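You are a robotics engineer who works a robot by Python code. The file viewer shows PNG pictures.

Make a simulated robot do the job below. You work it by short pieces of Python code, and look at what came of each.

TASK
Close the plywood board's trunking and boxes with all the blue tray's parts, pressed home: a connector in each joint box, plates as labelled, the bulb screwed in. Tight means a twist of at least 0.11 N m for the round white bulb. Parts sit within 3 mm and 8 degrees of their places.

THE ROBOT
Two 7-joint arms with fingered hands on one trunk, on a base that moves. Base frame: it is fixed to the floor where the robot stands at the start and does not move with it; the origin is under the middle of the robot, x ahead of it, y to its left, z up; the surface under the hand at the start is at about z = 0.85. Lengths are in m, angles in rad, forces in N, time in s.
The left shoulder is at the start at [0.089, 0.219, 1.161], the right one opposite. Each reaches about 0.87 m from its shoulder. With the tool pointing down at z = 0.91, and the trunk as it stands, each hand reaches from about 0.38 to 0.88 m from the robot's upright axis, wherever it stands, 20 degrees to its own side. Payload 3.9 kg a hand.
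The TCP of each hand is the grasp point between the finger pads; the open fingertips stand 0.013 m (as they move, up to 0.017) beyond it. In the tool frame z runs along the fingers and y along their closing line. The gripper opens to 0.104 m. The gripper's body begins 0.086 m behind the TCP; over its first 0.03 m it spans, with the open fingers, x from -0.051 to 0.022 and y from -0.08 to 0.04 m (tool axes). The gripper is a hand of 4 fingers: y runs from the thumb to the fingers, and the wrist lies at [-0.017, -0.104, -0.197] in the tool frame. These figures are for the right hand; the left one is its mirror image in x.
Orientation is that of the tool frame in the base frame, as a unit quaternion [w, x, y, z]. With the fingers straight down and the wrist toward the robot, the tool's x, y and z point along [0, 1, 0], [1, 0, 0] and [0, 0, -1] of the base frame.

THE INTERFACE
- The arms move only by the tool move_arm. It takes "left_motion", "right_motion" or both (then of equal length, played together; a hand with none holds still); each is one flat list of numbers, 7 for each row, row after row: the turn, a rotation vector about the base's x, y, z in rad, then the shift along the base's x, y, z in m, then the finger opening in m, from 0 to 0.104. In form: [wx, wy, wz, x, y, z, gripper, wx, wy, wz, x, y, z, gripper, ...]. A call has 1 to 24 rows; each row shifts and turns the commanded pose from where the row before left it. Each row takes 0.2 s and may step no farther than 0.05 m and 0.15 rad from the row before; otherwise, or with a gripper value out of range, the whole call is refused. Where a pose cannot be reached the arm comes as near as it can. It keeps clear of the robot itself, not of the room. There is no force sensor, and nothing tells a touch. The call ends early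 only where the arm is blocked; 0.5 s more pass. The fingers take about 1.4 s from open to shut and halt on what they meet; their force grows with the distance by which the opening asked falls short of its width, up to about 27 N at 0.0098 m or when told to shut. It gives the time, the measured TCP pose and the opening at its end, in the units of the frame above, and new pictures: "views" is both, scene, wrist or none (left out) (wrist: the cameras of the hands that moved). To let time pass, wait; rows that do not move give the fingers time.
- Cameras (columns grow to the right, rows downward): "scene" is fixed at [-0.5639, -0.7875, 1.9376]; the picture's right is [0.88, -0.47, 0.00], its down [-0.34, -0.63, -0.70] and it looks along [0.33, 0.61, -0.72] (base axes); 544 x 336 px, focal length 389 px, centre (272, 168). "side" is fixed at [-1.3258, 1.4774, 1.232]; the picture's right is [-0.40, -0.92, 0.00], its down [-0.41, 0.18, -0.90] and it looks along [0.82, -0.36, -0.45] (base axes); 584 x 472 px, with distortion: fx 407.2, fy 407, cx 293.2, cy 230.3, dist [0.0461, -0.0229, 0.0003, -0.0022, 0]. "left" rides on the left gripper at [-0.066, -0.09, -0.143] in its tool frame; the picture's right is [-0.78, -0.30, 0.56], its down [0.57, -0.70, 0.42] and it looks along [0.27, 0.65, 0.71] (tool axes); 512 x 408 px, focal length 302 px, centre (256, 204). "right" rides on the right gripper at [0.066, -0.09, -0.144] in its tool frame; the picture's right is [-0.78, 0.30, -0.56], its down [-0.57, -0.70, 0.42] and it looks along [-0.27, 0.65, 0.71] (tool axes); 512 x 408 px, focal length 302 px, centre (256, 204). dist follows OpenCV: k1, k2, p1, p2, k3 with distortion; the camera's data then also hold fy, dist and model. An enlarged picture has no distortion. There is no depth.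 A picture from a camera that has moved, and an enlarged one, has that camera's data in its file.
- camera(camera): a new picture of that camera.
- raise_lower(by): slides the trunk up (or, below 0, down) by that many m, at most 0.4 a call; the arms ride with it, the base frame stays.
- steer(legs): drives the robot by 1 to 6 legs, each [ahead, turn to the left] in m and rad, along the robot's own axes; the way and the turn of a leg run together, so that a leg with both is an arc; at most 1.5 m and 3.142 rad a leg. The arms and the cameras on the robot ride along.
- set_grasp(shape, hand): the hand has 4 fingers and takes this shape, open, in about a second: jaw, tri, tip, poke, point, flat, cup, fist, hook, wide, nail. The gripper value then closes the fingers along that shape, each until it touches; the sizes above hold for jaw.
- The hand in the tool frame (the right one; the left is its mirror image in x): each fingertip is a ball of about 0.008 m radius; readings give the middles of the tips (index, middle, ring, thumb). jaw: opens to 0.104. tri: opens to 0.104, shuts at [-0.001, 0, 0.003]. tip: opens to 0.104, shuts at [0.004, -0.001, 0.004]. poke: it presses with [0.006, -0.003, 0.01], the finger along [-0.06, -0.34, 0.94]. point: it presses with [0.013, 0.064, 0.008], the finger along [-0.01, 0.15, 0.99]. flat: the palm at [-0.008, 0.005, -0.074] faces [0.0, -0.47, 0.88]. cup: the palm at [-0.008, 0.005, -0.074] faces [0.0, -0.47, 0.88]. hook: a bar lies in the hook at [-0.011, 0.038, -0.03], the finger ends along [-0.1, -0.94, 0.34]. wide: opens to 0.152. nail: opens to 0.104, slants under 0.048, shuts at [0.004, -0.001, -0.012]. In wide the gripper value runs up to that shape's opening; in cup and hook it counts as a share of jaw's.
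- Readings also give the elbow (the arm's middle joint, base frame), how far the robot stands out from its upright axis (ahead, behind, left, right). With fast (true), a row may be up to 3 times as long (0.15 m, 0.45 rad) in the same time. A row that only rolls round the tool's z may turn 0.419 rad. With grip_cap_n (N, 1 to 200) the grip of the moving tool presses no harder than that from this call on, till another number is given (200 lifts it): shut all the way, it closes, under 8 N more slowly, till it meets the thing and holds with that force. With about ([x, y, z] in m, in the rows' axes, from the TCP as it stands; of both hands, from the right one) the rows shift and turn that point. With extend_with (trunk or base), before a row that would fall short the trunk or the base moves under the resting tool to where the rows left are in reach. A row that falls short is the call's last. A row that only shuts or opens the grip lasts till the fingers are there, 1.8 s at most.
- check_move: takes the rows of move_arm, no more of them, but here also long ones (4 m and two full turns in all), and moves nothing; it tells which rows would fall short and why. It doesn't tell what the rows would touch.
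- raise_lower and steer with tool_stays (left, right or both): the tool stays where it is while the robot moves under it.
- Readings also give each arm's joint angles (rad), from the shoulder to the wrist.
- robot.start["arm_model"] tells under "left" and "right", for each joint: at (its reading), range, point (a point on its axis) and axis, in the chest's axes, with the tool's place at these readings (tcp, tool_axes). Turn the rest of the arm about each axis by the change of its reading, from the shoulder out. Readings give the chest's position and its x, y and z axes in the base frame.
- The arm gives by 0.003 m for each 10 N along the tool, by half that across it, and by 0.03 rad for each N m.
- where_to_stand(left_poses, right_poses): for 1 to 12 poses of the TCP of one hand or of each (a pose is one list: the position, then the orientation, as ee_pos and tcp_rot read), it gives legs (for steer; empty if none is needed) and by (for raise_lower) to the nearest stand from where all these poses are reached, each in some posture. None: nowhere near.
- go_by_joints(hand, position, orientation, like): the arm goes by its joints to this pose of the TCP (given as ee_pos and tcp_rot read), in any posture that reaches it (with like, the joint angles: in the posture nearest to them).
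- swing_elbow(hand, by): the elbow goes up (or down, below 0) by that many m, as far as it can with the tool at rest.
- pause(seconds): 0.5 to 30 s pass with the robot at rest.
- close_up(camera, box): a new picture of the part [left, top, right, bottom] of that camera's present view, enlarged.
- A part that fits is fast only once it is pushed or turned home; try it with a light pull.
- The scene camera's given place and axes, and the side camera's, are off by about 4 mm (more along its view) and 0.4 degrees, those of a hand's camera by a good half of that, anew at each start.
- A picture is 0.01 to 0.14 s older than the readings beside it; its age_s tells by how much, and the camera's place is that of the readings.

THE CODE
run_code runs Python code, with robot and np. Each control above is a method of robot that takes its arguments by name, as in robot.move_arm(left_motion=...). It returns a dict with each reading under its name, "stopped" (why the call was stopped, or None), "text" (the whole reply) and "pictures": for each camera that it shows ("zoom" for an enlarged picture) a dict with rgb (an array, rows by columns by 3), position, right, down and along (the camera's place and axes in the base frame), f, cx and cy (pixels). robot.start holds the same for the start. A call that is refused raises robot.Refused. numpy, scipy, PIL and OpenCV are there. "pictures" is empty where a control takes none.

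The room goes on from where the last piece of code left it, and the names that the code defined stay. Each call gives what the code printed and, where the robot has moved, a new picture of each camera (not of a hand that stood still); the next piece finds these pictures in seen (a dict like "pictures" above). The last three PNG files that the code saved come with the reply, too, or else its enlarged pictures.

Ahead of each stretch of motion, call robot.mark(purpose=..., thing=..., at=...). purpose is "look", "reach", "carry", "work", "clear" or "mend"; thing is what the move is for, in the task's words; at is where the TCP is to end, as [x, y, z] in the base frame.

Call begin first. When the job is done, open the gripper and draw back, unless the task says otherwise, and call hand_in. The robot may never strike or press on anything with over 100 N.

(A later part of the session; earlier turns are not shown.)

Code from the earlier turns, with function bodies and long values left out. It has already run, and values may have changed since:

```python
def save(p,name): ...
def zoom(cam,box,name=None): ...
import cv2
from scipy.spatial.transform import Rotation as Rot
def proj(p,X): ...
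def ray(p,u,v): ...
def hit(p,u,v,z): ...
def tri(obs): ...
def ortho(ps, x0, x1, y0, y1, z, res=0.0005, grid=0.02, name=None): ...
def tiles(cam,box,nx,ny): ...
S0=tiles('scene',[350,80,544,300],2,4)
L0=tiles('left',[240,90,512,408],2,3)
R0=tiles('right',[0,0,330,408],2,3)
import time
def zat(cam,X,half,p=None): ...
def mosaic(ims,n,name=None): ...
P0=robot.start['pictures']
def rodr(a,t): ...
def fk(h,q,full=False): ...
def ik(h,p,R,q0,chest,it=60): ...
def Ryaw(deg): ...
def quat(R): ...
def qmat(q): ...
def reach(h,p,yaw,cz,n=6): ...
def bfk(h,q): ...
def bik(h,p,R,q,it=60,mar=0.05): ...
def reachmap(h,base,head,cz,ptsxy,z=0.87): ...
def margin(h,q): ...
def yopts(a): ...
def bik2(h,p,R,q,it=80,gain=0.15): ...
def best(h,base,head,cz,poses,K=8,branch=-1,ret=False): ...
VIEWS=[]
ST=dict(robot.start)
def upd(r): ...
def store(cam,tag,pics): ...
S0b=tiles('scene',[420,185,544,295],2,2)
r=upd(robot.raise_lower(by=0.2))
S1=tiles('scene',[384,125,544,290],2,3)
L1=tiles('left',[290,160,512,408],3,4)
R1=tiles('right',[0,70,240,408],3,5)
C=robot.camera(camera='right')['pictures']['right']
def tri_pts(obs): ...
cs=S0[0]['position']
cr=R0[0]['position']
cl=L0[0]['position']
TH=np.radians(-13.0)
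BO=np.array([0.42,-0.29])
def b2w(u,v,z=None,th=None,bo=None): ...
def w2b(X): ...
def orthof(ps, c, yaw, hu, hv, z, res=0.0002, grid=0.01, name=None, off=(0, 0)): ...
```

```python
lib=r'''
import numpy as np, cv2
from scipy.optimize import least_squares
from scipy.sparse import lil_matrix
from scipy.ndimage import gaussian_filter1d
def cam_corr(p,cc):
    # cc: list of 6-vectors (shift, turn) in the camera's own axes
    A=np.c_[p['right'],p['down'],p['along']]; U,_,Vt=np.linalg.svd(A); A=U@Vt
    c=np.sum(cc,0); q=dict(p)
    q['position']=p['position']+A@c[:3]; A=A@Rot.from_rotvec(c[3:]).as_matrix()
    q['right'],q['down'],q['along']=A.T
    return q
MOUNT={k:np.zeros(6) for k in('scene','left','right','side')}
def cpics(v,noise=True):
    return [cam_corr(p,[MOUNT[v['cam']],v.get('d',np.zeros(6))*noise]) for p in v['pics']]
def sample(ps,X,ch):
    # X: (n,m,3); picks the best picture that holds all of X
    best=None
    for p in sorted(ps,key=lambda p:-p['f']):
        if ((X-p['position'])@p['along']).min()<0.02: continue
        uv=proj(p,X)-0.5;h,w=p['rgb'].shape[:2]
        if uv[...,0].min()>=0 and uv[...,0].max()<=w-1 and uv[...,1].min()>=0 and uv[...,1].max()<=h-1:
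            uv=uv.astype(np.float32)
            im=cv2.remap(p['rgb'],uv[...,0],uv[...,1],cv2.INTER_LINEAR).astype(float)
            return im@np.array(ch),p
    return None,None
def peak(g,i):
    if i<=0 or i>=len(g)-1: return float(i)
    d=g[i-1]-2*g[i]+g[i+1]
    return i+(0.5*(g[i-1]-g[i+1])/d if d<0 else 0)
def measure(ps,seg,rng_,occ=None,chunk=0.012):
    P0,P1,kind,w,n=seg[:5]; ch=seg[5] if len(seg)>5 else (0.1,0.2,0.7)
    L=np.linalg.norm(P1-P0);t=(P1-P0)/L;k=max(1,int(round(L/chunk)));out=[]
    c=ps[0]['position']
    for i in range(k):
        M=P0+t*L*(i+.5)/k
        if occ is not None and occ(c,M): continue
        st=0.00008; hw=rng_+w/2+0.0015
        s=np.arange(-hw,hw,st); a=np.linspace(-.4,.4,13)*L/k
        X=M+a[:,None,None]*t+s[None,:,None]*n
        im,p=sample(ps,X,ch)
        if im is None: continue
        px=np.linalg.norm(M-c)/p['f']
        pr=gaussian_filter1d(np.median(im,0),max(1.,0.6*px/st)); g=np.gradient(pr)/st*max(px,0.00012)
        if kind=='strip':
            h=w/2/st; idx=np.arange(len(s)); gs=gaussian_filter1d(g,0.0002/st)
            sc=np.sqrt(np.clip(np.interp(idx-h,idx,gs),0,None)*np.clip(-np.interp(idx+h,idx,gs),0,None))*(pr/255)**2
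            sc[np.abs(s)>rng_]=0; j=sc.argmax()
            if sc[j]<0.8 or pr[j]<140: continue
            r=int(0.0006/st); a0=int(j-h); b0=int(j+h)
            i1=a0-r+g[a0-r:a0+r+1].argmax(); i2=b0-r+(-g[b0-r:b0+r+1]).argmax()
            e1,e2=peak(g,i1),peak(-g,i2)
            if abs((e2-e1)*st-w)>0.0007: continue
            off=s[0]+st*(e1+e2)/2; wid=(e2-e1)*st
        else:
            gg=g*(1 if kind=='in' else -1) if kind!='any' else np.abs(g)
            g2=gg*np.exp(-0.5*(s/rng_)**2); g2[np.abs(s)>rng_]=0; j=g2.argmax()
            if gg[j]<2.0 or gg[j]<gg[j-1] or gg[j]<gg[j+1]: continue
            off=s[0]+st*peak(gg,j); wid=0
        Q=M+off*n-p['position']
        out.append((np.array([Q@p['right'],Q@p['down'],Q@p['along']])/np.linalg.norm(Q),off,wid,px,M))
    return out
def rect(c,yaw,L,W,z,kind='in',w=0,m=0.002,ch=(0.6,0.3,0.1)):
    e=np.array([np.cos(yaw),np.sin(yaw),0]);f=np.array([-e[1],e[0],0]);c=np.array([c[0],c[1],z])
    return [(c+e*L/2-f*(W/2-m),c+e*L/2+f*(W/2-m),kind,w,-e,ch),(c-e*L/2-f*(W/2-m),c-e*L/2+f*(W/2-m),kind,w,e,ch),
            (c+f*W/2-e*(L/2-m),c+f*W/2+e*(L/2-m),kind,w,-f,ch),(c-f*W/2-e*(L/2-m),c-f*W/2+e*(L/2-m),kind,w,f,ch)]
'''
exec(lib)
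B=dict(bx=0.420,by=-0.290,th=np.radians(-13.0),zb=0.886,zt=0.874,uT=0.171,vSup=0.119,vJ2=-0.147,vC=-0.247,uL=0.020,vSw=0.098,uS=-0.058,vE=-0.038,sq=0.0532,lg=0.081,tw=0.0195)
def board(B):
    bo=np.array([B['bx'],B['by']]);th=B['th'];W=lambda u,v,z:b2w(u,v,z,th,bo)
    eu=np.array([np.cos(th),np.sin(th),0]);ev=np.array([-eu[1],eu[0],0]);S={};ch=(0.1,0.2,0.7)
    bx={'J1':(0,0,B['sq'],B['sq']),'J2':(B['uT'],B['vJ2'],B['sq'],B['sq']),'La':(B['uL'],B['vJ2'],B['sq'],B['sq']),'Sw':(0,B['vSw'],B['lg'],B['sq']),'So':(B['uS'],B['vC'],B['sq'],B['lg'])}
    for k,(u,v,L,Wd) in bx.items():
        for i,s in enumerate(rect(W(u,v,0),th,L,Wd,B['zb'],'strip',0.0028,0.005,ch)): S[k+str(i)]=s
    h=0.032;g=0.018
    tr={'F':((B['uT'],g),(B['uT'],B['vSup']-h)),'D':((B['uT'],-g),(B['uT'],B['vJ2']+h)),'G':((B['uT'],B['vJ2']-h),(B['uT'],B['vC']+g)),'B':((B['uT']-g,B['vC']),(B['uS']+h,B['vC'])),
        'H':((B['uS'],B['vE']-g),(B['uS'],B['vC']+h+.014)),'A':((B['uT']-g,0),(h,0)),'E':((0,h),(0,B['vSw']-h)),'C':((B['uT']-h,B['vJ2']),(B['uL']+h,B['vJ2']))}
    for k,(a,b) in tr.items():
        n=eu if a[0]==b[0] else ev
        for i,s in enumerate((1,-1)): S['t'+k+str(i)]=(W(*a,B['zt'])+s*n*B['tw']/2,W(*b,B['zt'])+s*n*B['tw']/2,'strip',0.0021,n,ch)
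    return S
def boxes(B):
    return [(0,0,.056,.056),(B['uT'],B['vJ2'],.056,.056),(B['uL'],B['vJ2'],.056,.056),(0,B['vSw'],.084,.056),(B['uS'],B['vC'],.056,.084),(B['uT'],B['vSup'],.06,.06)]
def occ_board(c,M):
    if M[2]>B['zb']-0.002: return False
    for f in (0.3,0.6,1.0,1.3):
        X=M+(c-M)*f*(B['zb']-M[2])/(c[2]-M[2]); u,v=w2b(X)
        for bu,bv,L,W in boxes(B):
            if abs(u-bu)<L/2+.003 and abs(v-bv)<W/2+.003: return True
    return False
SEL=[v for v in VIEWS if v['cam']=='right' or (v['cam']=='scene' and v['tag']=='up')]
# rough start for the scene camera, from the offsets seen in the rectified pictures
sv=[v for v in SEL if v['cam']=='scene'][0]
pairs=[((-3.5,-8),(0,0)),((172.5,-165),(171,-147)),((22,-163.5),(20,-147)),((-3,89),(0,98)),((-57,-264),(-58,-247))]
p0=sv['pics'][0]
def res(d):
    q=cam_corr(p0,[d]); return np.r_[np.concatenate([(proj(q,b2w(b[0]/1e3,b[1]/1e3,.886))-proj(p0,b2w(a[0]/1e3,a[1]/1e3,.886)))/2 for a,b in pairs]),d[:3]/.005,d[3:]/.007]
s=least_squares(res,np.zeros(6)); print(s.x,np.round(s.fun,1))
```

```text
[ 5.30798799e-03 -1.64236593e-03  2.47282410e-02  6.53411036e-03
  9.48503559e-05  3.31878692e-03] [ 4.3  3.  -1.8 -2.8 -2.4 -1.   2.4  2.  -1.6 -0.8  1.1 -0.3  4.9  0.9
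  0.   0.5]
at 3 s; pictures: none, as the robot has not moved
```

```python
B.update(vJ2=-0.157,vC=-0.258,uT=0.174,vSup=0.12,vSw=0.097,uL=0.023,uS=-0.056,vE=-0.036)
pairs=[((-3.5,-8),(0,0)),((172.5,-165),(174,-157)),((22,-163.5),(23,-157)),((-3,89),(0,97)),((-57,-264),(-56,-258))]
s=least_squares(res,np.zeros(6)); print(s.x,np.round(s.fun,1))
MOUNT['scene']=s.x.copy()
PARTS={}   # name -> dict(x,y,yaw,L,W,z)
lib2=r'''
def part_segs(n,P):
    return {n+'_'+str(i):s for i,s in enumerate(rect((P['x'],P['y']),P['yaw'],P['L'],P['W'],P['z'],'in',0,0.003))}
def observe(v,rng_,bd=True,parts=()):
    ps=cpics(v);O=[]
    if bd:
        for k,s in board(B).items():
            if k in v.get('skip',()) or k[:-1] in v.get('skip',()): continue
            for o in measure(ps,s,rng_,occ_board,0.02): O.append((k,)+o)
    for n in parts:
        for k,s in part_segs(n,PARTS[n]).items():
            if k in v.get('skip',()): continue
            for o in measure(ps,s,rng_,None,0.02): O.append((k,)+o)
    v['obs']=O; return O
def adjust(views,bkeys,pkeys,mounts,verbose=True,vs=(0.0005,0.0015)):
    # pkeys: list of (part,key)
    x0=np.r_[[B[k] for k in bkeys],[PARTS[n][k] for n,k in pkeys],np.concatenate([MOUNT[m] for m in mounts]) if mounts else [],np.concatenate([v.get('d',np.zeros(6)) for v in views])]
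    nb=len(bkeys);npk=len(pkeys);nm=6*len(mounts)
    pn=sorted({o[0].split('_')[0] for v in views for o in v['obs'] if '_' in o[0]})
    pre=[(np.array([o[1] for o in v['obs']]).reshape(-1,3),[o[0] for o in v['obs']],np.array([max(0.00012,0.45*o[4]) for o in v['obs']]),np.array([o[5] for o in v['obs']]).reshape(-1,3)) for v in views]
    def unpack(x):
        b=dict(B);b.update(zip(bkeys,x[:nb]));P={n:dict(p) for n,p in PARTS.items()}
        for (n,k),a in zip(pkeys,x[nb:nb+npk]): P[n][k]=a
        M=dict(MOUNT)
        for i,m in enumerate(mounts): M[m]=x[nb+npk+6*i:nb+npk+6*i+6]
        return b,P,M,x[nb+npk+nm:].reshape(-1,6)
    def f(x,split=False):
        b,P,M,D=unpack(x);S=board(b)
        for n in pn: S.update(part_segs(n,P[n]))
        out=[]
        for v,(dirs,ks,sg,Ms),d in zip(views,pre,D):
            if not ks: out.append(np.zeros(0)); continue
            p=cam_corr(v['pics'][0],[M[v['cam']],d]);A=np.c_[p['right'],p['down'],p['along']];c=p['position']
            N=np.cross(np.array([S[k][0] for k in ks])-c,np.array([S[k][1] for k in ks])-c);N/=np.linalg.norm(N,axis=1)[:,None]
            r=((dirs@A.T)*N).sum(1)*np.linalg.norm(Ms-c,axis=1)
            out.append(r if split else np.sign(r)*np.sqrt(2*np.log1p(0.5*(r/sg)**2)))
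        if split: return out
        for m in mounts: out.append(M[m]/(np.repeat([.004,.007],3) if m in('scene','side') else np.repeat([.002,.004],3)))
        for v,d in zip(views,D): out.append(d/(np.repeat(vs,3) if v['cam'] in('left','right') else 1e-5))
        out.append((x[:nb+npk]-x0[:nb+npk])/0.02)
        return np.concatenate(out)
    s=least_squares(f,x0,x_scale=0.001,max_nfev=25)
    b,P,M,D=unpack(s.x);B.update(b);MOUNT.update(M)
    for n in P: PARTS[n].update(P[n])
    for v,d in zip(views,D): v['d']=d
    global TH,BO
    TH=B['th'];BO=np.array([B['bx'],B['by']])
    sd=np.sqrt(np.diag(np.linalg.inv(s.jac.T@s.jac)))
    if verbose:
        for v,r in zip(views,f(s.x,True)): print(v['cam'],v['tag'],len(r),'med %.2f mm'%(1e3*np.median(np.abs(r))) if len(r) else '',np.round(v['d']*1e3,1))
        print(' '.join('%s=%.1f(%.1f)'%(k,B[k]*1e3,e*1e3) for k,e in zip(bkeys,sd)))
        for i,m in enumerate(mounts): print(m,np.round(MOUNT[m]*1e3,1),np.round(sd[nb+npk+6*i:nb+npk+6*i+6]*1e3,1))
    return dict(zip(list(bkeys)+list(pkeys),sd))
'''
exec(lib2)
BK=['bx','by','th','zb','zt','uT','vSup','vJ2','vC','uL','vSw','uS','sq','lg','tw']
t=time.time()
for rg in (0.005,0.002):
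    for v in SEL: observe(v,rg)
    adjust(SEL,BK,[],['scene','right'])
print(time.time()-t)
```

```text
[ 0.00093057  0.00044585  0.00161357  0.00482758 -0.00137909  0.00057768] [ 0.8 -0.4 -0.9 -0.6 -0.3  0.4  0.4  0.   0.1  0.5  0.2  0.1  0.3  0.7
 -0.2  0.1]
right start 40 med 0.03 mm [-0.2 -0.1 -0.2 -0.4 -0.7  1.5]
scene up 118 med 0.02 mm [-0. -0. -0.  0.  0. -0.]
right up 44 med 0.03 mm [ 0.2  0.1  0.2  0.6  1.  -1.6]
bx=420.4(2.2) by=-289.2(2.1) th=-231.6(2.8) zb=888.6(2.6) zt=876.5(2.6) uT=177.9(0.5) vSup=120.0(20.0) vJ2=-155.8(0.4) vC=-257.5(0.7) uL=26.1(0.3) vSw=97.6(0.3) uS=-52.2(0.3) sq=53.2(0.2) lg=81.4(0.3) tw=19.7(0.1)
scene [-1.5 -0.8 -0.8  3.9  0.1 -4.1] [3.1 2.5 3.2 1.  2.1 2.1]
right [ 0.1  0.   0.5  1.2  2.1 -1.2] [1.9 1.9 1.9 2.6 2.6 2.2]
right start 41 med 0.03 mm [-0.2 -0.1 -0.2 -0.3 -0.8  1.5]
scene up 119 med 0.02 mm [-0. -0. -0.  0.  0. -0.]
right up 46 med 0.03 mm [ 0.2  0.1  0.2  0.5  1.  -1.7]
bx=420.3(2.2) by=-289.1(2.0) th=-231.6(2.8) zb=888.7(2.5) zt=876.6(2.6) uT=177.8(0.5) vSup=120.0(20.0) vJ2=-155.8(0.4) vC=-257.5(0.7) uL=26.1(0.3) vSw=97.5(0.3) uS=-52.2(0.3) sq=53.2(0.2) lg=81.4(0.3) tw=19.7(0.1)
scene [-1.6 -1.  -0.5  3.8  0.1 -4. ] [3.1 2.5 3.1 0.9 2.  2.1]
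right [ 0.1  0.1  0.5  1.2  1.8 -1.1] [1.9 1.9 1.9 2.6 2.4 2.2]
2.986473798751831
at 3 s; pictures: none, as the robot has not moved
```

```python
def overlay(ps,segs,c,yaw,hu,hv,z,res,name=None,grid=0,off=(0,0)):
    im=orthof(ps,c,yaw,hu,hv,z,res,grid,None,off); cp=ps[0]['position']
    def px(X):
        Y=cp+(X-cp)*(z-cp[2])/(X[2]-cp[2]); d=Y[:2]-c[:2]; u=np.cos(yaw)*d[0]+np.sin(yaw)*d[1]; v=-np.sin(yaw)*d[0]+np.cos(yaw)*d[1]
        return (int(round(((off[1]+hv-v)/res-.5)*16)),int(round(((off[0]+hu-u)/res-.5)*16)))
    for s in segs: cv2.line(im,px(s[0]),px(s[1]),(255,0,0),1,cv2.LINE_AA,4)
    if name: save(im,name)
    return im
vs0=VIEWS[0]; vl0=VIEWS[1]
orthof(cpics(vs0),(0,0),0,0.24,0.24,0.865,0.00045,0.02,'a.png',off=(0.65,0.06))
orthof(cpics(sv),(0,0),0,0.16,0.16,0.865,0.0004,0.02,'b.png',off=(0.53,-0.04))
orthof(cpics([v for v in VIEWS if v['cam']=='left'][1]),(0,0),0,0.24,0.24,0.865,0.00045,0.02,'c.png',off=(0.65,0.06));
```

```text
at 3 s; pictures: a.png, b.png, c.png
```

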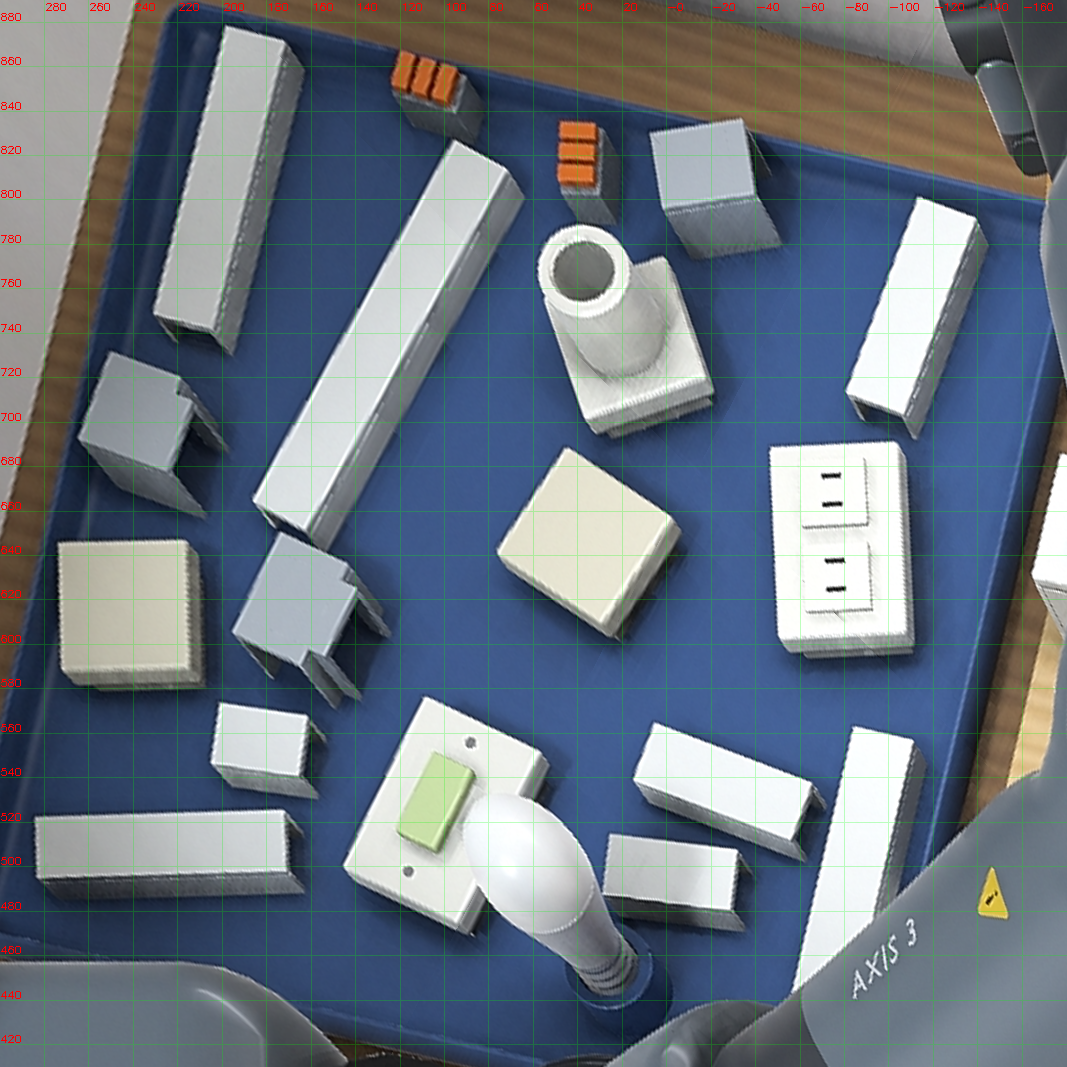

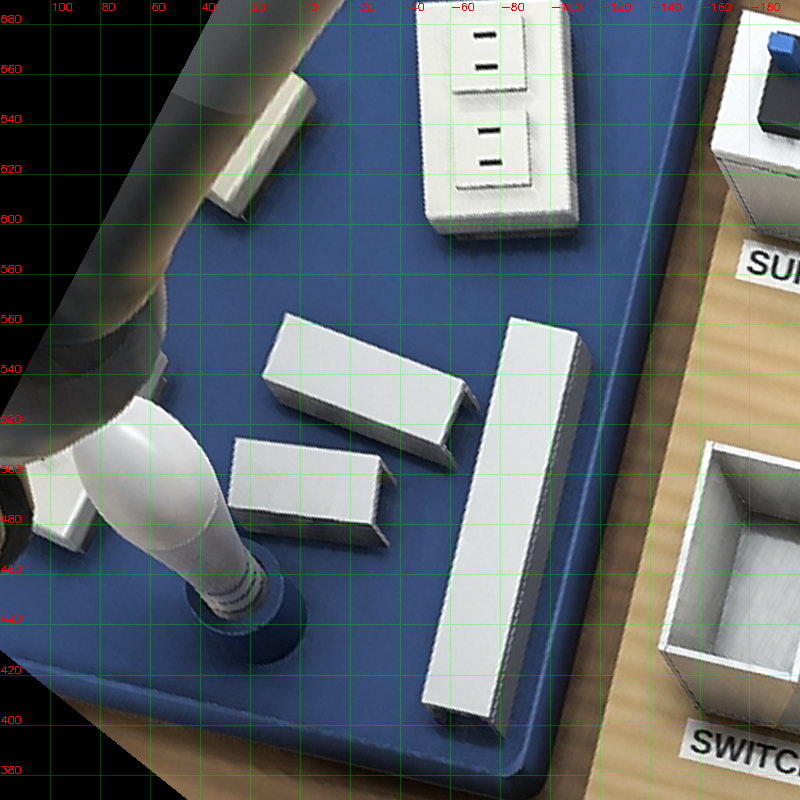

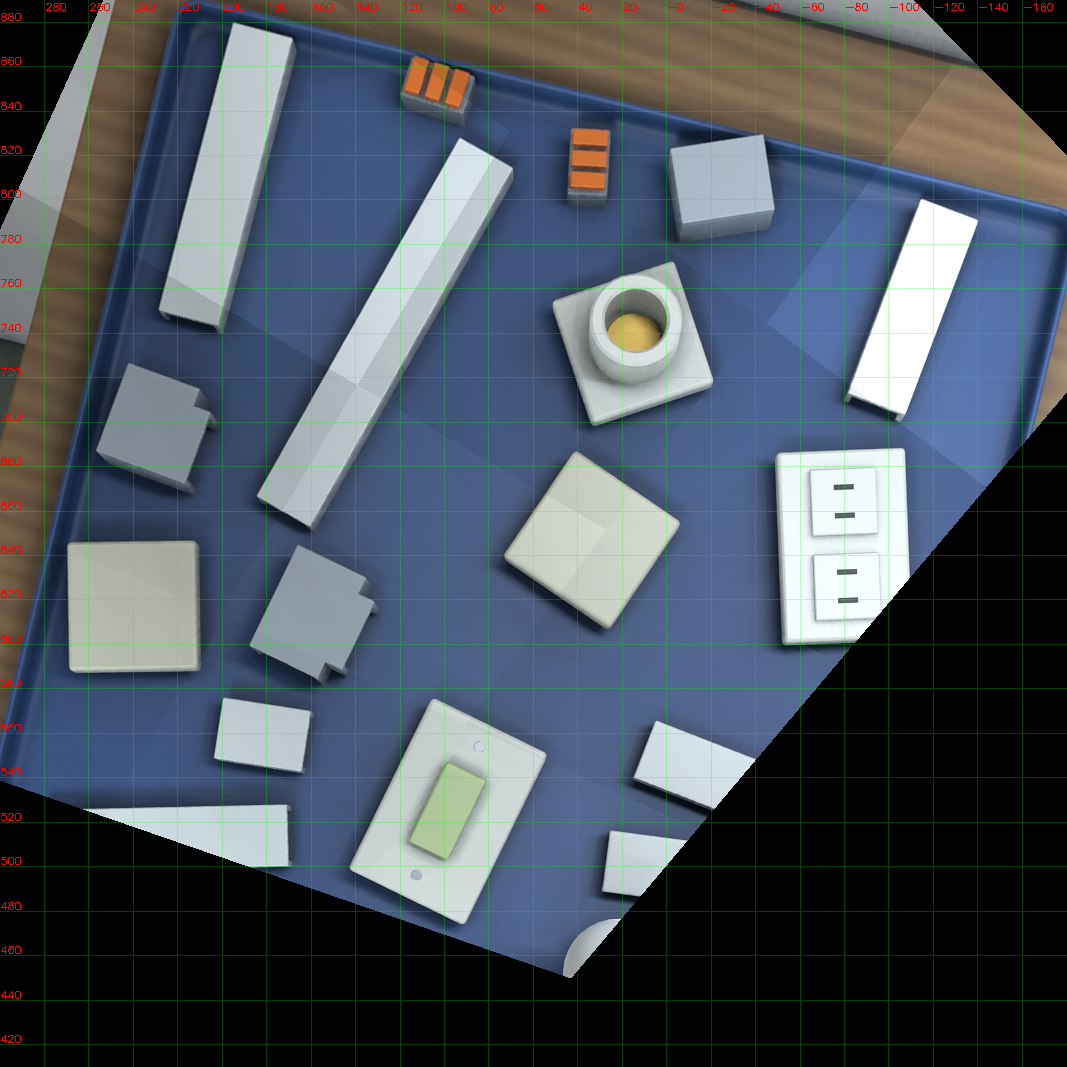

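```python
def from_corners(cs_,x1,y1,res,z):
    c=np.array([(x1-r*res,y1-cc*res) for cc,r in cs_]); e1=(c[1]-c[0]+c[2]-c[3])/2; e2=(c[3]-c[0]+c[2]-c[1])/2
    if np.linalg.norm(e1)<np.linalg.norm(e2): e1,e2=e2,e1
    yaw=(np.arctan2(e1[1],e1[0])+np.pi/2)%np.pi-np.pi/2
    return dict(x=c[:,0].mean(),y=c[:,1].mean(),yaw=yaw,L=np.linalg.norm(e1),W=np.linalg.norm(e2),z=z)
cz={'A':[(226,26),(284,41),(213,330),(154,315)],'B':[(454,141),(507,170),(306,529),(253,499)],'C':[(917,197),(975,219),(905,416),(846,394)],'D':[(35,817),(284,811),(286,871),(37,877)],'E':[(219,702),(307,714),(299,774),(211,762)],'F':[(653,723),(812,783),(791,839),(633,779)],'G':[(609,834),(737,849),(730,909),(603,894)]}
for k,c in cz.items(): PARTS[k]=from_corners(c,.89,.30,.00045,.865)
PARTS['H']=from_corners([(510,317),(576,332),(489,716),(422,701)],.69,.12,.0004,.865)
B['zf']=0.854; B['zc']=0.865
def part_segs(n,P,b=None):
    b=b or B; z=b['zc'] if len(n)==1 else P['z']
    S={n+'_'+str(i):s for i,s in enumerate(rect((P['x'],P['y']),P['yaw'],P['L'],P['W'],z,'in',0,0.003))}
    if len(n)==1:
        r=rect((P['x'],P['y']),P['yaw'],P['L'],P['W'],b['zf'],'in',0,0.006,(1,0,0))
        S[n+'_b2']=r[2];S[n+'_b3']=r[3]
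    return S
exec(lib2.split("def observe")[1].join(["def observe",""]).replace("part_segs(n,P[n])","part_segs(n,P[n],b)").replace("""            if k in v.get('skip',()): continue
""","""            if k in v.get('skip',()): continue
            if '_b' in k:
                dd=ps[0]['position']-s[0]
                if -dd@s[4]<0.3*dd[2]: continue
"""))
COV=list('ABCDEFGH')
ALL=[v for v in VIEWS]
PK=[(n,k) for n in COV for k in('x','y','yaw','L','W')]
for rg in (0.004,0.002,0.001):
    for v in ALL: observe(v,rg if v['cam']!='scene' else min(rg,0.002),bd=v in SEL if False else any(v is s for s in SEL),parts=COV)
    sd=adjust(ALL,BK+['zf','zc'],PK,['scene','right','left'],verbose=rg==0.001)
for n in COV: print(n,{k:round(v*(57.3 if k=='yaw' else 1e3),1) for k,v in PARTS[n].items()})
print('gaps',dict(H=B['vE']-B['vC']-.042-.013,A=B['uT']-.028-.013,B=B['uT']-B['uS']-.028-.013,C=B['uT']-B['uL']-.056,D=-B['vJ2']-.028-.013,E=B['vSw']-.056,G=B['vJ2']-B['vC']-.028-.013))
segs=[s for n in COV for s in part_segs(n,PARTS[n]).values()]
overlay(cpics(vs0),segs,(0,0),0,0.24,0.24,0.865,0.00045,'a.png',off=(0.65,0.06));
```

```text
scene start 67 med 0.02 mm [ 0. -0. -0.  0.  0.  0.]
left start 55 med 0.01 mm [-0.   0.   0.3 -0.1 -0.4 -0.1]
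right start 54 med 0.03 mm [-0.1 -0.  -0.4 -0.2 -0.7  1.7]
scene up 164 med 0.03 mm [-0.  0.  0. -0. -0. -0.]
left up 56 med 0.02 mm [-0.  -0.1 -0.3 -0.3  0.2 -0.4]
right up 63 med 0.03 mm [ 0.1  0.1  0.4  0.3  1.  -1.7]
bx=419.6(1.5) by=-290.0(1.5) th=-233.0(2.1) zb=889.1(1.8) zt=877.0(1.9) uT=177.6(0.4) vSup=120.0(20.0) vJ2=-155.5(0.3) vC=-256.9(0.5) uL=26.1(0.2) vSw=97.3(0.3) uS=-52.1(0.2) sq=53.1(0.1) lg=81.2(0.2) tw=19.6(0.1) zf=853.5(1.9) zc=863.4(1.9)
scene [-2.3 -1.5  2.   3.5  1.5 -2.9] [2.7 2.  2.7 0.7 1.6 1.5]
right [ 0.5  1.3  0.7  0.8  2.  -0.1] [1.5 1.5 1.4 1.9 2.  1.8]
left [-1.  -0.4 -0.1 -2.6 -1.4 -3.2] [1.5 1.6 1.5 2.3 2.2 2.3]
A {'x': np.float64(812.4), 'y': np.float64(202.3), 'yaw': np.float64(-14.3), 'L': np.float64(134.7), 'W': np.float64(24.5), 'z': 865.0}
B {'x': np.float64(741.1), 'y': np.float64(128.4), 'yaw': np.float64(-29.3), 'L': np.float64(186.5), 'W': np.float64(27.7), 'z': 865.0}
C {'x': np.float64(754.1), 'y': np.float64(-110.4), 'yaw': np.float64(-20.3), 'L': np.float64(94.5), 'W': np.float64(27.7), 'z': 865.0}
D {'x': np.float64(512.2), 'y': np.float64(227.3), 'yaw': np.float64(-88.4), 'L': np.float64(112.5), 'W': np.float64(27.8), 'z': 865.0}
E {'x': np.float64(558.7), 'y': np.float64(182.9), 'yaw': np.float64(81.3), 'L': np.float64(40.2), 'W': np.float64(28.6), 'z': 865.0}
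F {'x': np.float64(539.9), 'y': np.float64(-25.4), 'yaw': np.float64(69.1), 'L': np.float64(76.1), 'W': np.float64(27.7), 'z': 865.0}
G {'x': np.float64(499.2), 'y': np.float64(-1.6), 'yaw': np.float64(82.8), 'L': np.float64(58.2), 'W': np.float64(27.7), 'z': 865.0}
H {'x': np.float64(484.6), 'y': np.float64(-79.9), 'yaw': np.float64(-13.2), 'L': np.float64(158.1), 'W': np.float64(27.7), 'z': 865.0}
gaps {'H': np.float64(0.16594877674562658), 'A': np.float64(0.1365630177310242), 'B': np.float64(0.18864534428290497), 'C': np.float64(0.0954987704893514), 'D': np.float64(0.11451748035372157), 'E': np.float64(0.04133279480783233), 'G': np.float64(0.060431296391905046)}
at 3 s; pictures: a.png
```

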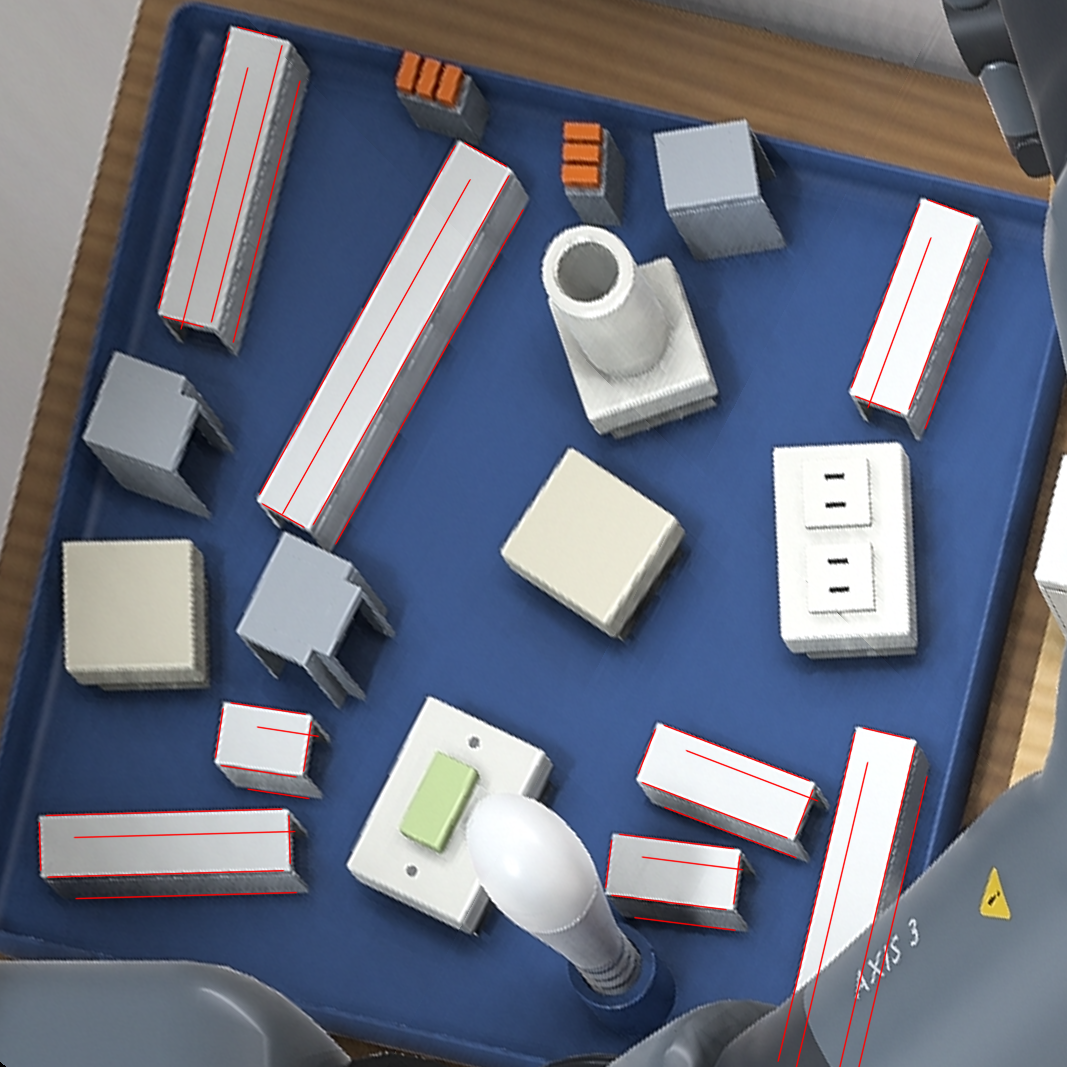

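```python
for n in COV: PARTS[n]['W']=0.0277
PARTS['A']['y']-=0.0015
PK=[(n,k) for n in COV for k in('x','y','yaw','L')]
for rg in (0.002,0.001):
    for v in ALL: observe(v,rg,bd=any(v is s for s in SEL),parts=COV)
    sd=adjust(ALL,BK+['zf','zc'],PK,['scene','right','left'],verbose=False)
def show(n): print(n,{k:round(float(v)*(57.3 if k=='yaw' else 1e3),1) for k,v in PARTS[n].items()})
for n in COV: show(n)
P=PARTS['H'];c=np.array([P['x'],P['y']])
vr0=VIEWS[2];vr1=[v for v in VIEWS if v['cam']=='right'][1]
mosaic([orthof(cpics(v),c,P['yaw'],0.11,0.05,B['zc'],0.00025,0.01) for v in (sv,vr0,vr1)],3,'a.png')
mosaic([zat('side',X,14,P0['side']) for X in [(0.66,0.17,0.86),(0.47,0.0,0.88),(0.42,-0.1,0.86),(0.64,0.04,0.86)]],2,'b.png');
```

```text
A {'x': 811.5, 'y': 200.0, 'yaw': -14.3, 'L': 134.6, 'W': 27.7, 'z': 865.0}
B {'x': 740.7, 'y': 127.9, 'yaw': -29.3, 'L': 186.4, 'W': 27.7, 'z': 865.0}
C {'x': 753.4, 'y': -110.7, 'yaw': -20.4, 'L': 93.9, 'W': 27.7, 'z': 865.0}
D {'x': 512.1, 'y': 226.9, 'yaw': -88.4, 'L': 112.6, 'W': 27.7, 'z': 865.0}
E {'x': 558.9, 'y': 182.3, 'yaw': 81.4, 'L': 40.2, 'W': 27.7, 'z': 865.0}
F {'x': 539.6, 'y': -25.7, 'yaw': 69.0, 'L': 76.0, 'W': 27.7, 'z': 865.0}
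G {'x': 499.0, 'y': -1.9, 'yaw': 82.9, 'L': 58.1, 'W': 27.7, 'z': 865.0}
H {'x': 484.4, 'y': -80.1, 'yaw': -13.2, 'L': 157.9, 'W': 27.7, 'z': 865.0}
at 3 s; pictures: a.png, b.png
```

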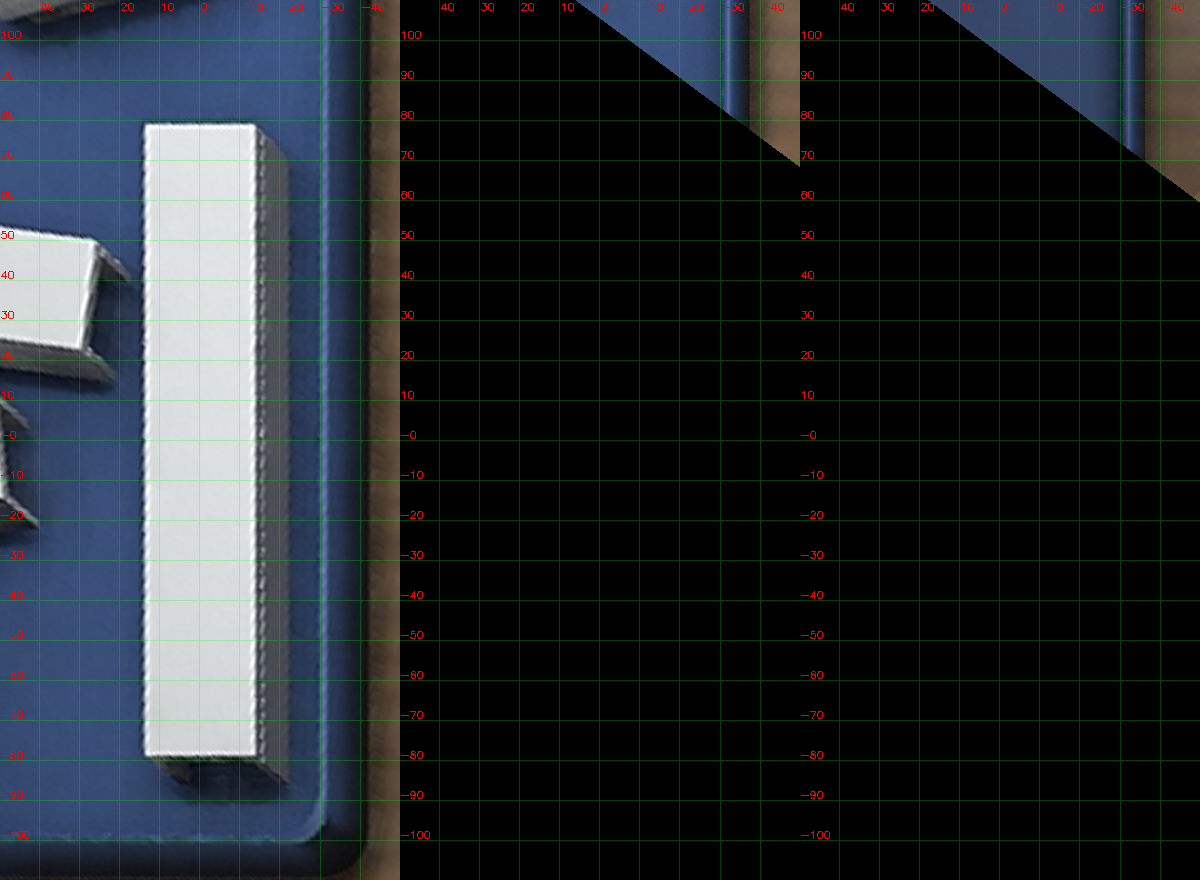

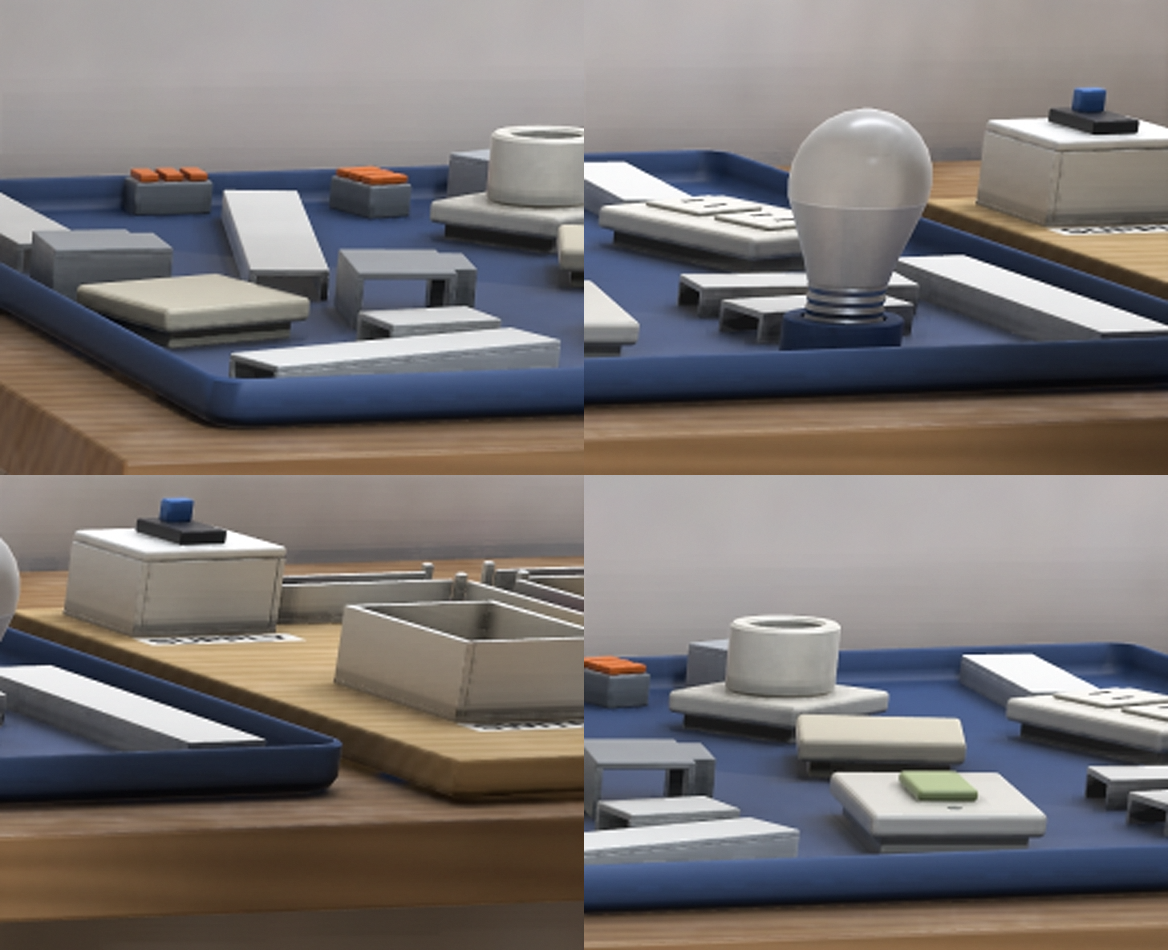

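```python
robot.mark(purpose='reach',thing='trunking cover (112 mm)',at=[0.512,0.227,0.866])
r=upd(robot.steer(legs=[[0,float(np.radians(48))]])); print(r['text'])
```

```text
time: 5.7
left_ee_pos: [0.2974, 0.5008, 1.3725]
left_tcp_rot: [0.001, 0.358, 0.934, 0.0]
left_finger_gap: 0.1037
left_shape: jaw
left_fingertips: [[-0.0123, 0.0596, 0.0029], [0.011, 0.06, 0.0042], [0.0349, 0.0593, -0.0003], [-0.0001, -0.0605, 0.0012]]
left_joint angles: [1.246, 0.864, -0.557, 1.983, 1.052, -1.908, 1.054]
left_elbow: [-0.0473, 0.4991, 1.3492]
right_ee_pos: [0.5855, 0.154, 1.3623]
right_tcp_rot: [0.0, 0.357, 0.934, 0.0]
right_finger_gap: 0.1036
right_shape: jaw
right_fingertips: [[0.0117, 0.0588, 0.0027], [-0.0107, 0.06, 0.0041], [-0.0352, 0.0603, -0.0001], [-0.0002, -0.0597, 0.0017]]
right_joint angles: [0.237, 2.047, 0.079, 1.765, -1.218, 1.15, -2.84]
right_elbow: [0.4144, -0.2489, 1.4868]
trunk travel left (down, up): [-0.799, 0.141]
robot x, y, heading: [-0.0002, 0.0011, 0.836]
stands out: [0.649, 0.244, 0.447, 0.55]
chest position: [-0.0002, -0.0004, 1.3477]
chest axes: [[0.6683, 0.7439, -0.0002], [-0.7439, 0.6683, -0.0004], [-0.0002, 0.0004, 1.0]]
at 6 s; pictures: scene, right, left, side
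```

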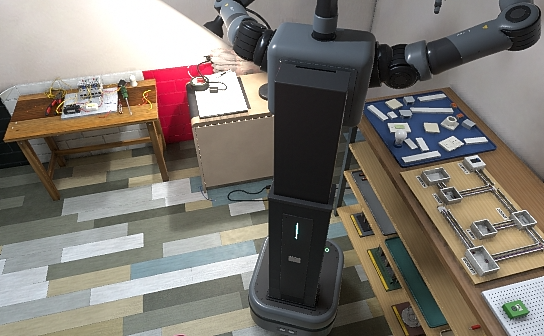

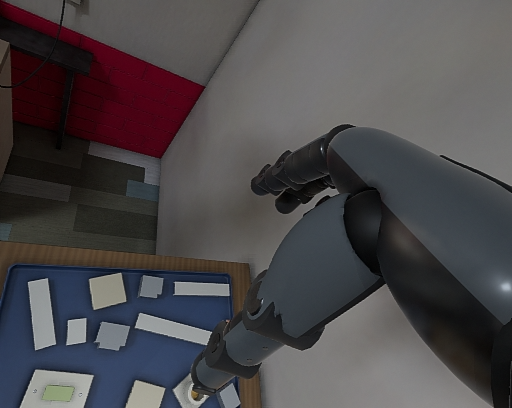

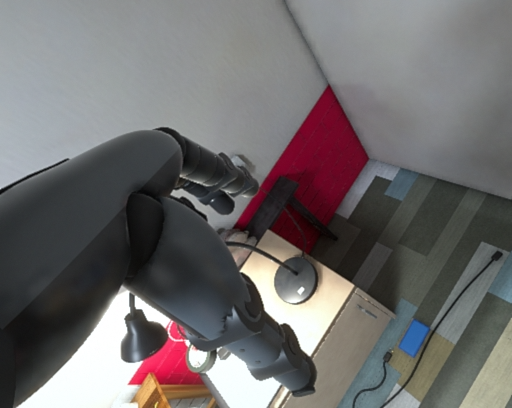

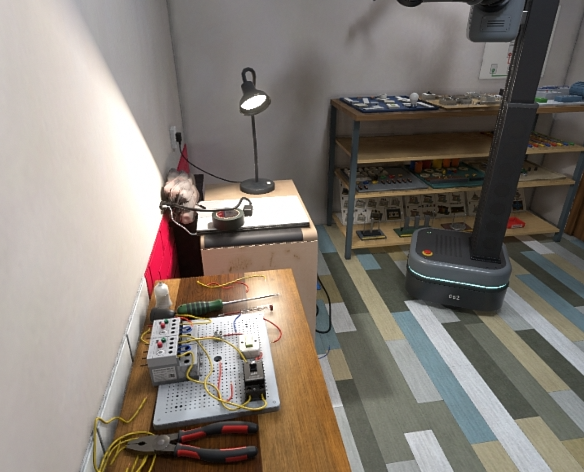

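```python
v=store('right','h48',tiles('right',[0,250,260,408],3,3))
v2=store('scene','h48',tiles('scene',[356,84,504,172],2,2)); 
ALL=[x for x in VIEWS]
for rg in (0.004,0.001):
    observe(v,rg,bd=False,parts=list('ABDE'));observe(v2,0.001,bd=False,parts=COV)
    sd=adjust(ALL,BK+['zf','zc'],PK,['scene','right','left'],verbose=rg==0.001)
show('D')
P=PARTS['D']; yawD=np.degrees(P['yaw'])+90
sc,q,el=best('right',(0,0),48,1.347,[((P['x'],P['y'],z),Ryaw(yawD)) for z in (1.06,.866)]+[((.575,-.4,.88),Ryaw(-13))],K=12,ret=True)
print(sc,np.round(q,2),np.round(el,2))
Rb=Rot.from_euler('z',48,degrees=True).as_matrix()
q0=np.array(ST['right_joint angles'])
for s in np.linspace(0,1,9):
    p,R,pts,_=fk('right',q0+(q[0]-q0)*s,True); print(np.round(Rb@p+[0,0,1.347],2),np.round(Rb@R[:,2],2),np.round(Rb@pts[3]+[0,0,1.347],2))
```

```text
scene start 72 med 0.05 mm [ 0. -0. -0.  0.  0. -0.]
left start 69 med 0.03 mm [ 0.1 -0.   0.2 -0.1 -0.4 -0.1]
right start 55 med 0.03 mm [-0.  -0.1 -0.5  0.  -0.8  1.5]
scene up 169 med 0.03 mm [-0. -0. -0.  0. -0. -0.]
left up 63 med 0.02 mm [-0.1  0.  -0.3 -0.2  0.3 -0.4]
right up 61 med 0.03 mm [ 0.1  0.1  0.4  0.4  1.  -1.7]
right h48 48 med 0.05 mm [-0.1  0.2  0.2 -0.3  0.   0.2]
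scene h48 65 med 0.03 mm [-0.  0.  0. -0. -0.  0.]
bx=419.1(1.2) by=-290.2(1.2) th=-232.9(1.9) zb=889.4(1.5) zt=877.3(1.5) uT=177.4(0.2) vSup=120.0(20.0) vJ2=-155.4(0.2) vC=-256.8(0.3) uL=26.0(0.2) vSw=97.3(0.2) uS=-52.0(0.2) sq=53.1(0.1) lg=81.1(0.2) tw=19.6(0.0) zf=854.0(1.5) zc=864.0(1.5)
scene [-1.8 -1.2  2.2  3.6  1.1 -3. ] [2.3 1.5 1.8 0.6 1.4 1.4]
right [0.5 1.9 0.6 0.6 1.8 0. ] [1.3 1.3 1.3 1.7 1.8 1.6]
left [-1.   0.1 -0.7 -2.3 -0.7 -3.8] [1.3 1.4 1.3 2.  1.7 1.8]
D {'x': 511.4, 'y': 226.6, 'yaw': -88.4, 'L': 112.1, 'W': 27.7, 'z': 865.0}
[0.24606621 0.59214064 0.55467453] [[ 0.88  1.22 -1.23  2.27  0.65 -1.68  2.09]
 [ 0.03  0.3  -0.54  1.66 -0.36 -1.41  1.43]
 [ 0.32  0.15  1.87  1.67  0.12 -1.27 -0.81]] [[ 0.24 -0.46 -0.04]
 [ 0.11 -0.29 -0.28]
 [ 0.16 -0.29 -0.27]]
[0.59 0.15 1.36] [ 0. -0. -1.] [ 0.42 -0.25  1.49]
[0.55 0.24 1.39] [-0.39  0.6  -0.69] [ 0.43 -0.25  1.46]
[0.56 0.29 1.44] [-0.39  0.92  0.02] [ 0.45 -0.25  1.43]
[0.61 0.3  1.47] [0.11 0.84 0.53] [ 0.46 -0.24  1.4 ]
[0.66 0.3  1.42] [0.73 0.55 0.42] [ 0.47 -0.23  1.38]
[0.68 0.29 1.33] [ 0.95  0.27 -0.17] [ 0.48 -0.21  1.35]
[0.64 0.28 1.22] [ 0.68  0.1  -0.73] [ 0.49 -0.18  1.33]
[0.58 0.27 1.12] [ 0.25  0.03 -0.97] [ 0.5  -0.16  1.32]
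[0.51 0.23 1.06] [ 0.  0. -1.] [ 0.5  -0.13  1.31]
at 6 s; pictures: 117_zoom.png, 118_zoom.png, 119_zoom.png
```

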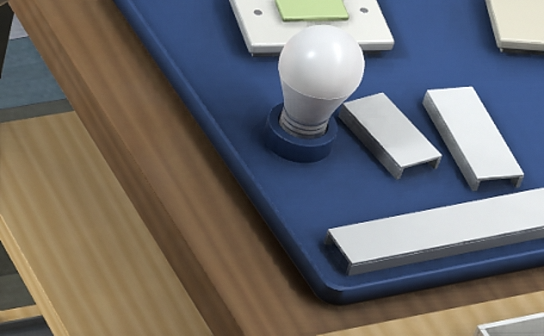

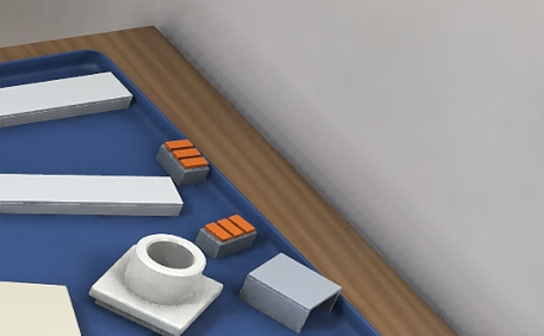

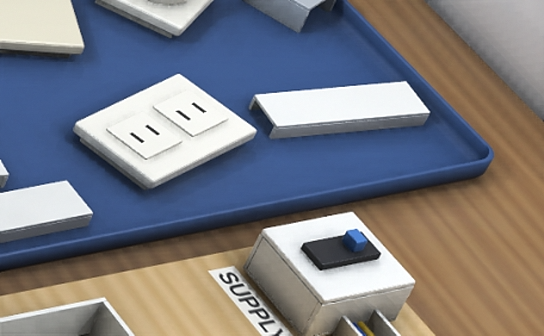

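```python
r=upd(robot.set_grasp(shape='tri',hand='right')); print(r['right_fingertips'],r['right_finger_gap'])
tgt=[P['x'],P['y'],1.0]
sc,q,el=best('right',(0,0),48,1.347,[(tgt,Ryaw(yawD))],K=12,ret=True); print(sc,q,el)
try:
    r=upd(robot.go_by_joints(hand='right',position=[float(a) for a in tgt],orientation=[float(a) for a in quat(Ryaw(yawD))],like=[float(a) for a in q[0]])); print(r['text'])
except robot.Refused as e: print('refused',e)
```

```text
[[0.0117, 0.0588, 0.0027], [-0.0107, 0.06, 0.0041], [-0.0299, -0.0071, -0.0485], [-0.0002, -0.0597, 0.0017]] 0.104
[0.35585466] [[ 0.75255514  1.12857121 -1.25304436  2.15741534  0.48846041 -1.62555428
   2.08950438]] [[ 0.23849734 -0.45145839 -0.08195302]]
time: 12.2
left_ee_pos: [0.2978, 0.5005, 1.3725]
left_tcp_rot: [0.001, 0.358, 0.934, 0.0]
left_finger_gap: 0.1037
left_shape: jaw
left_fingertips: [[-0.0123, 0.0596, 0.0029], [0.011, 0.06, 0.0042], [0.0349, 0.0593, -0.0003], [-0.0001, -0.0605, 0.0012]]
left_joint angles: [1.244, 0.864, -0.559, 1.984, 1.051, -1.906, 1.054]
left_elbow: [-0.0528, 0.4988, 1.3481]
right_ee_pos: [0.5108, 0.2251, 0.9999]
right_tcp_rot: [0.0, 0.699, 0.715, 0.0]
right_finger_gap: 0.104
right_shape: tri
right_fingertips: [[0.0117, 0.0588, 0.0027], [-0.0107, 0.06, 0.0041], [-0.0297, -0.0069, -0.0544], [-0.0002, -0.0597, 0.0017]]
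right_joint angles: [0.688, 1.101, -1.185, 2.15, 0.456, -1.655, 2.054]
right_elbow: [0.4909, -0.1277, 1.2481]
trunk travel left (down, up): [-0.799, 0.141]
robot x, y, heading: [-0.0002, 0.0011, 0.836]
stands out: [0.649, 0.244, 0.447, 0.514]
chest position: [-0.0003, 0.0, 1.3472]
chest axes: [[0.6683, 0.7439, -0.0002], [-0.7439, 0.6683, 0.0], [0.0002, 0.0001, 1.0]]
at 12 s; pictures: scene, right, side
```

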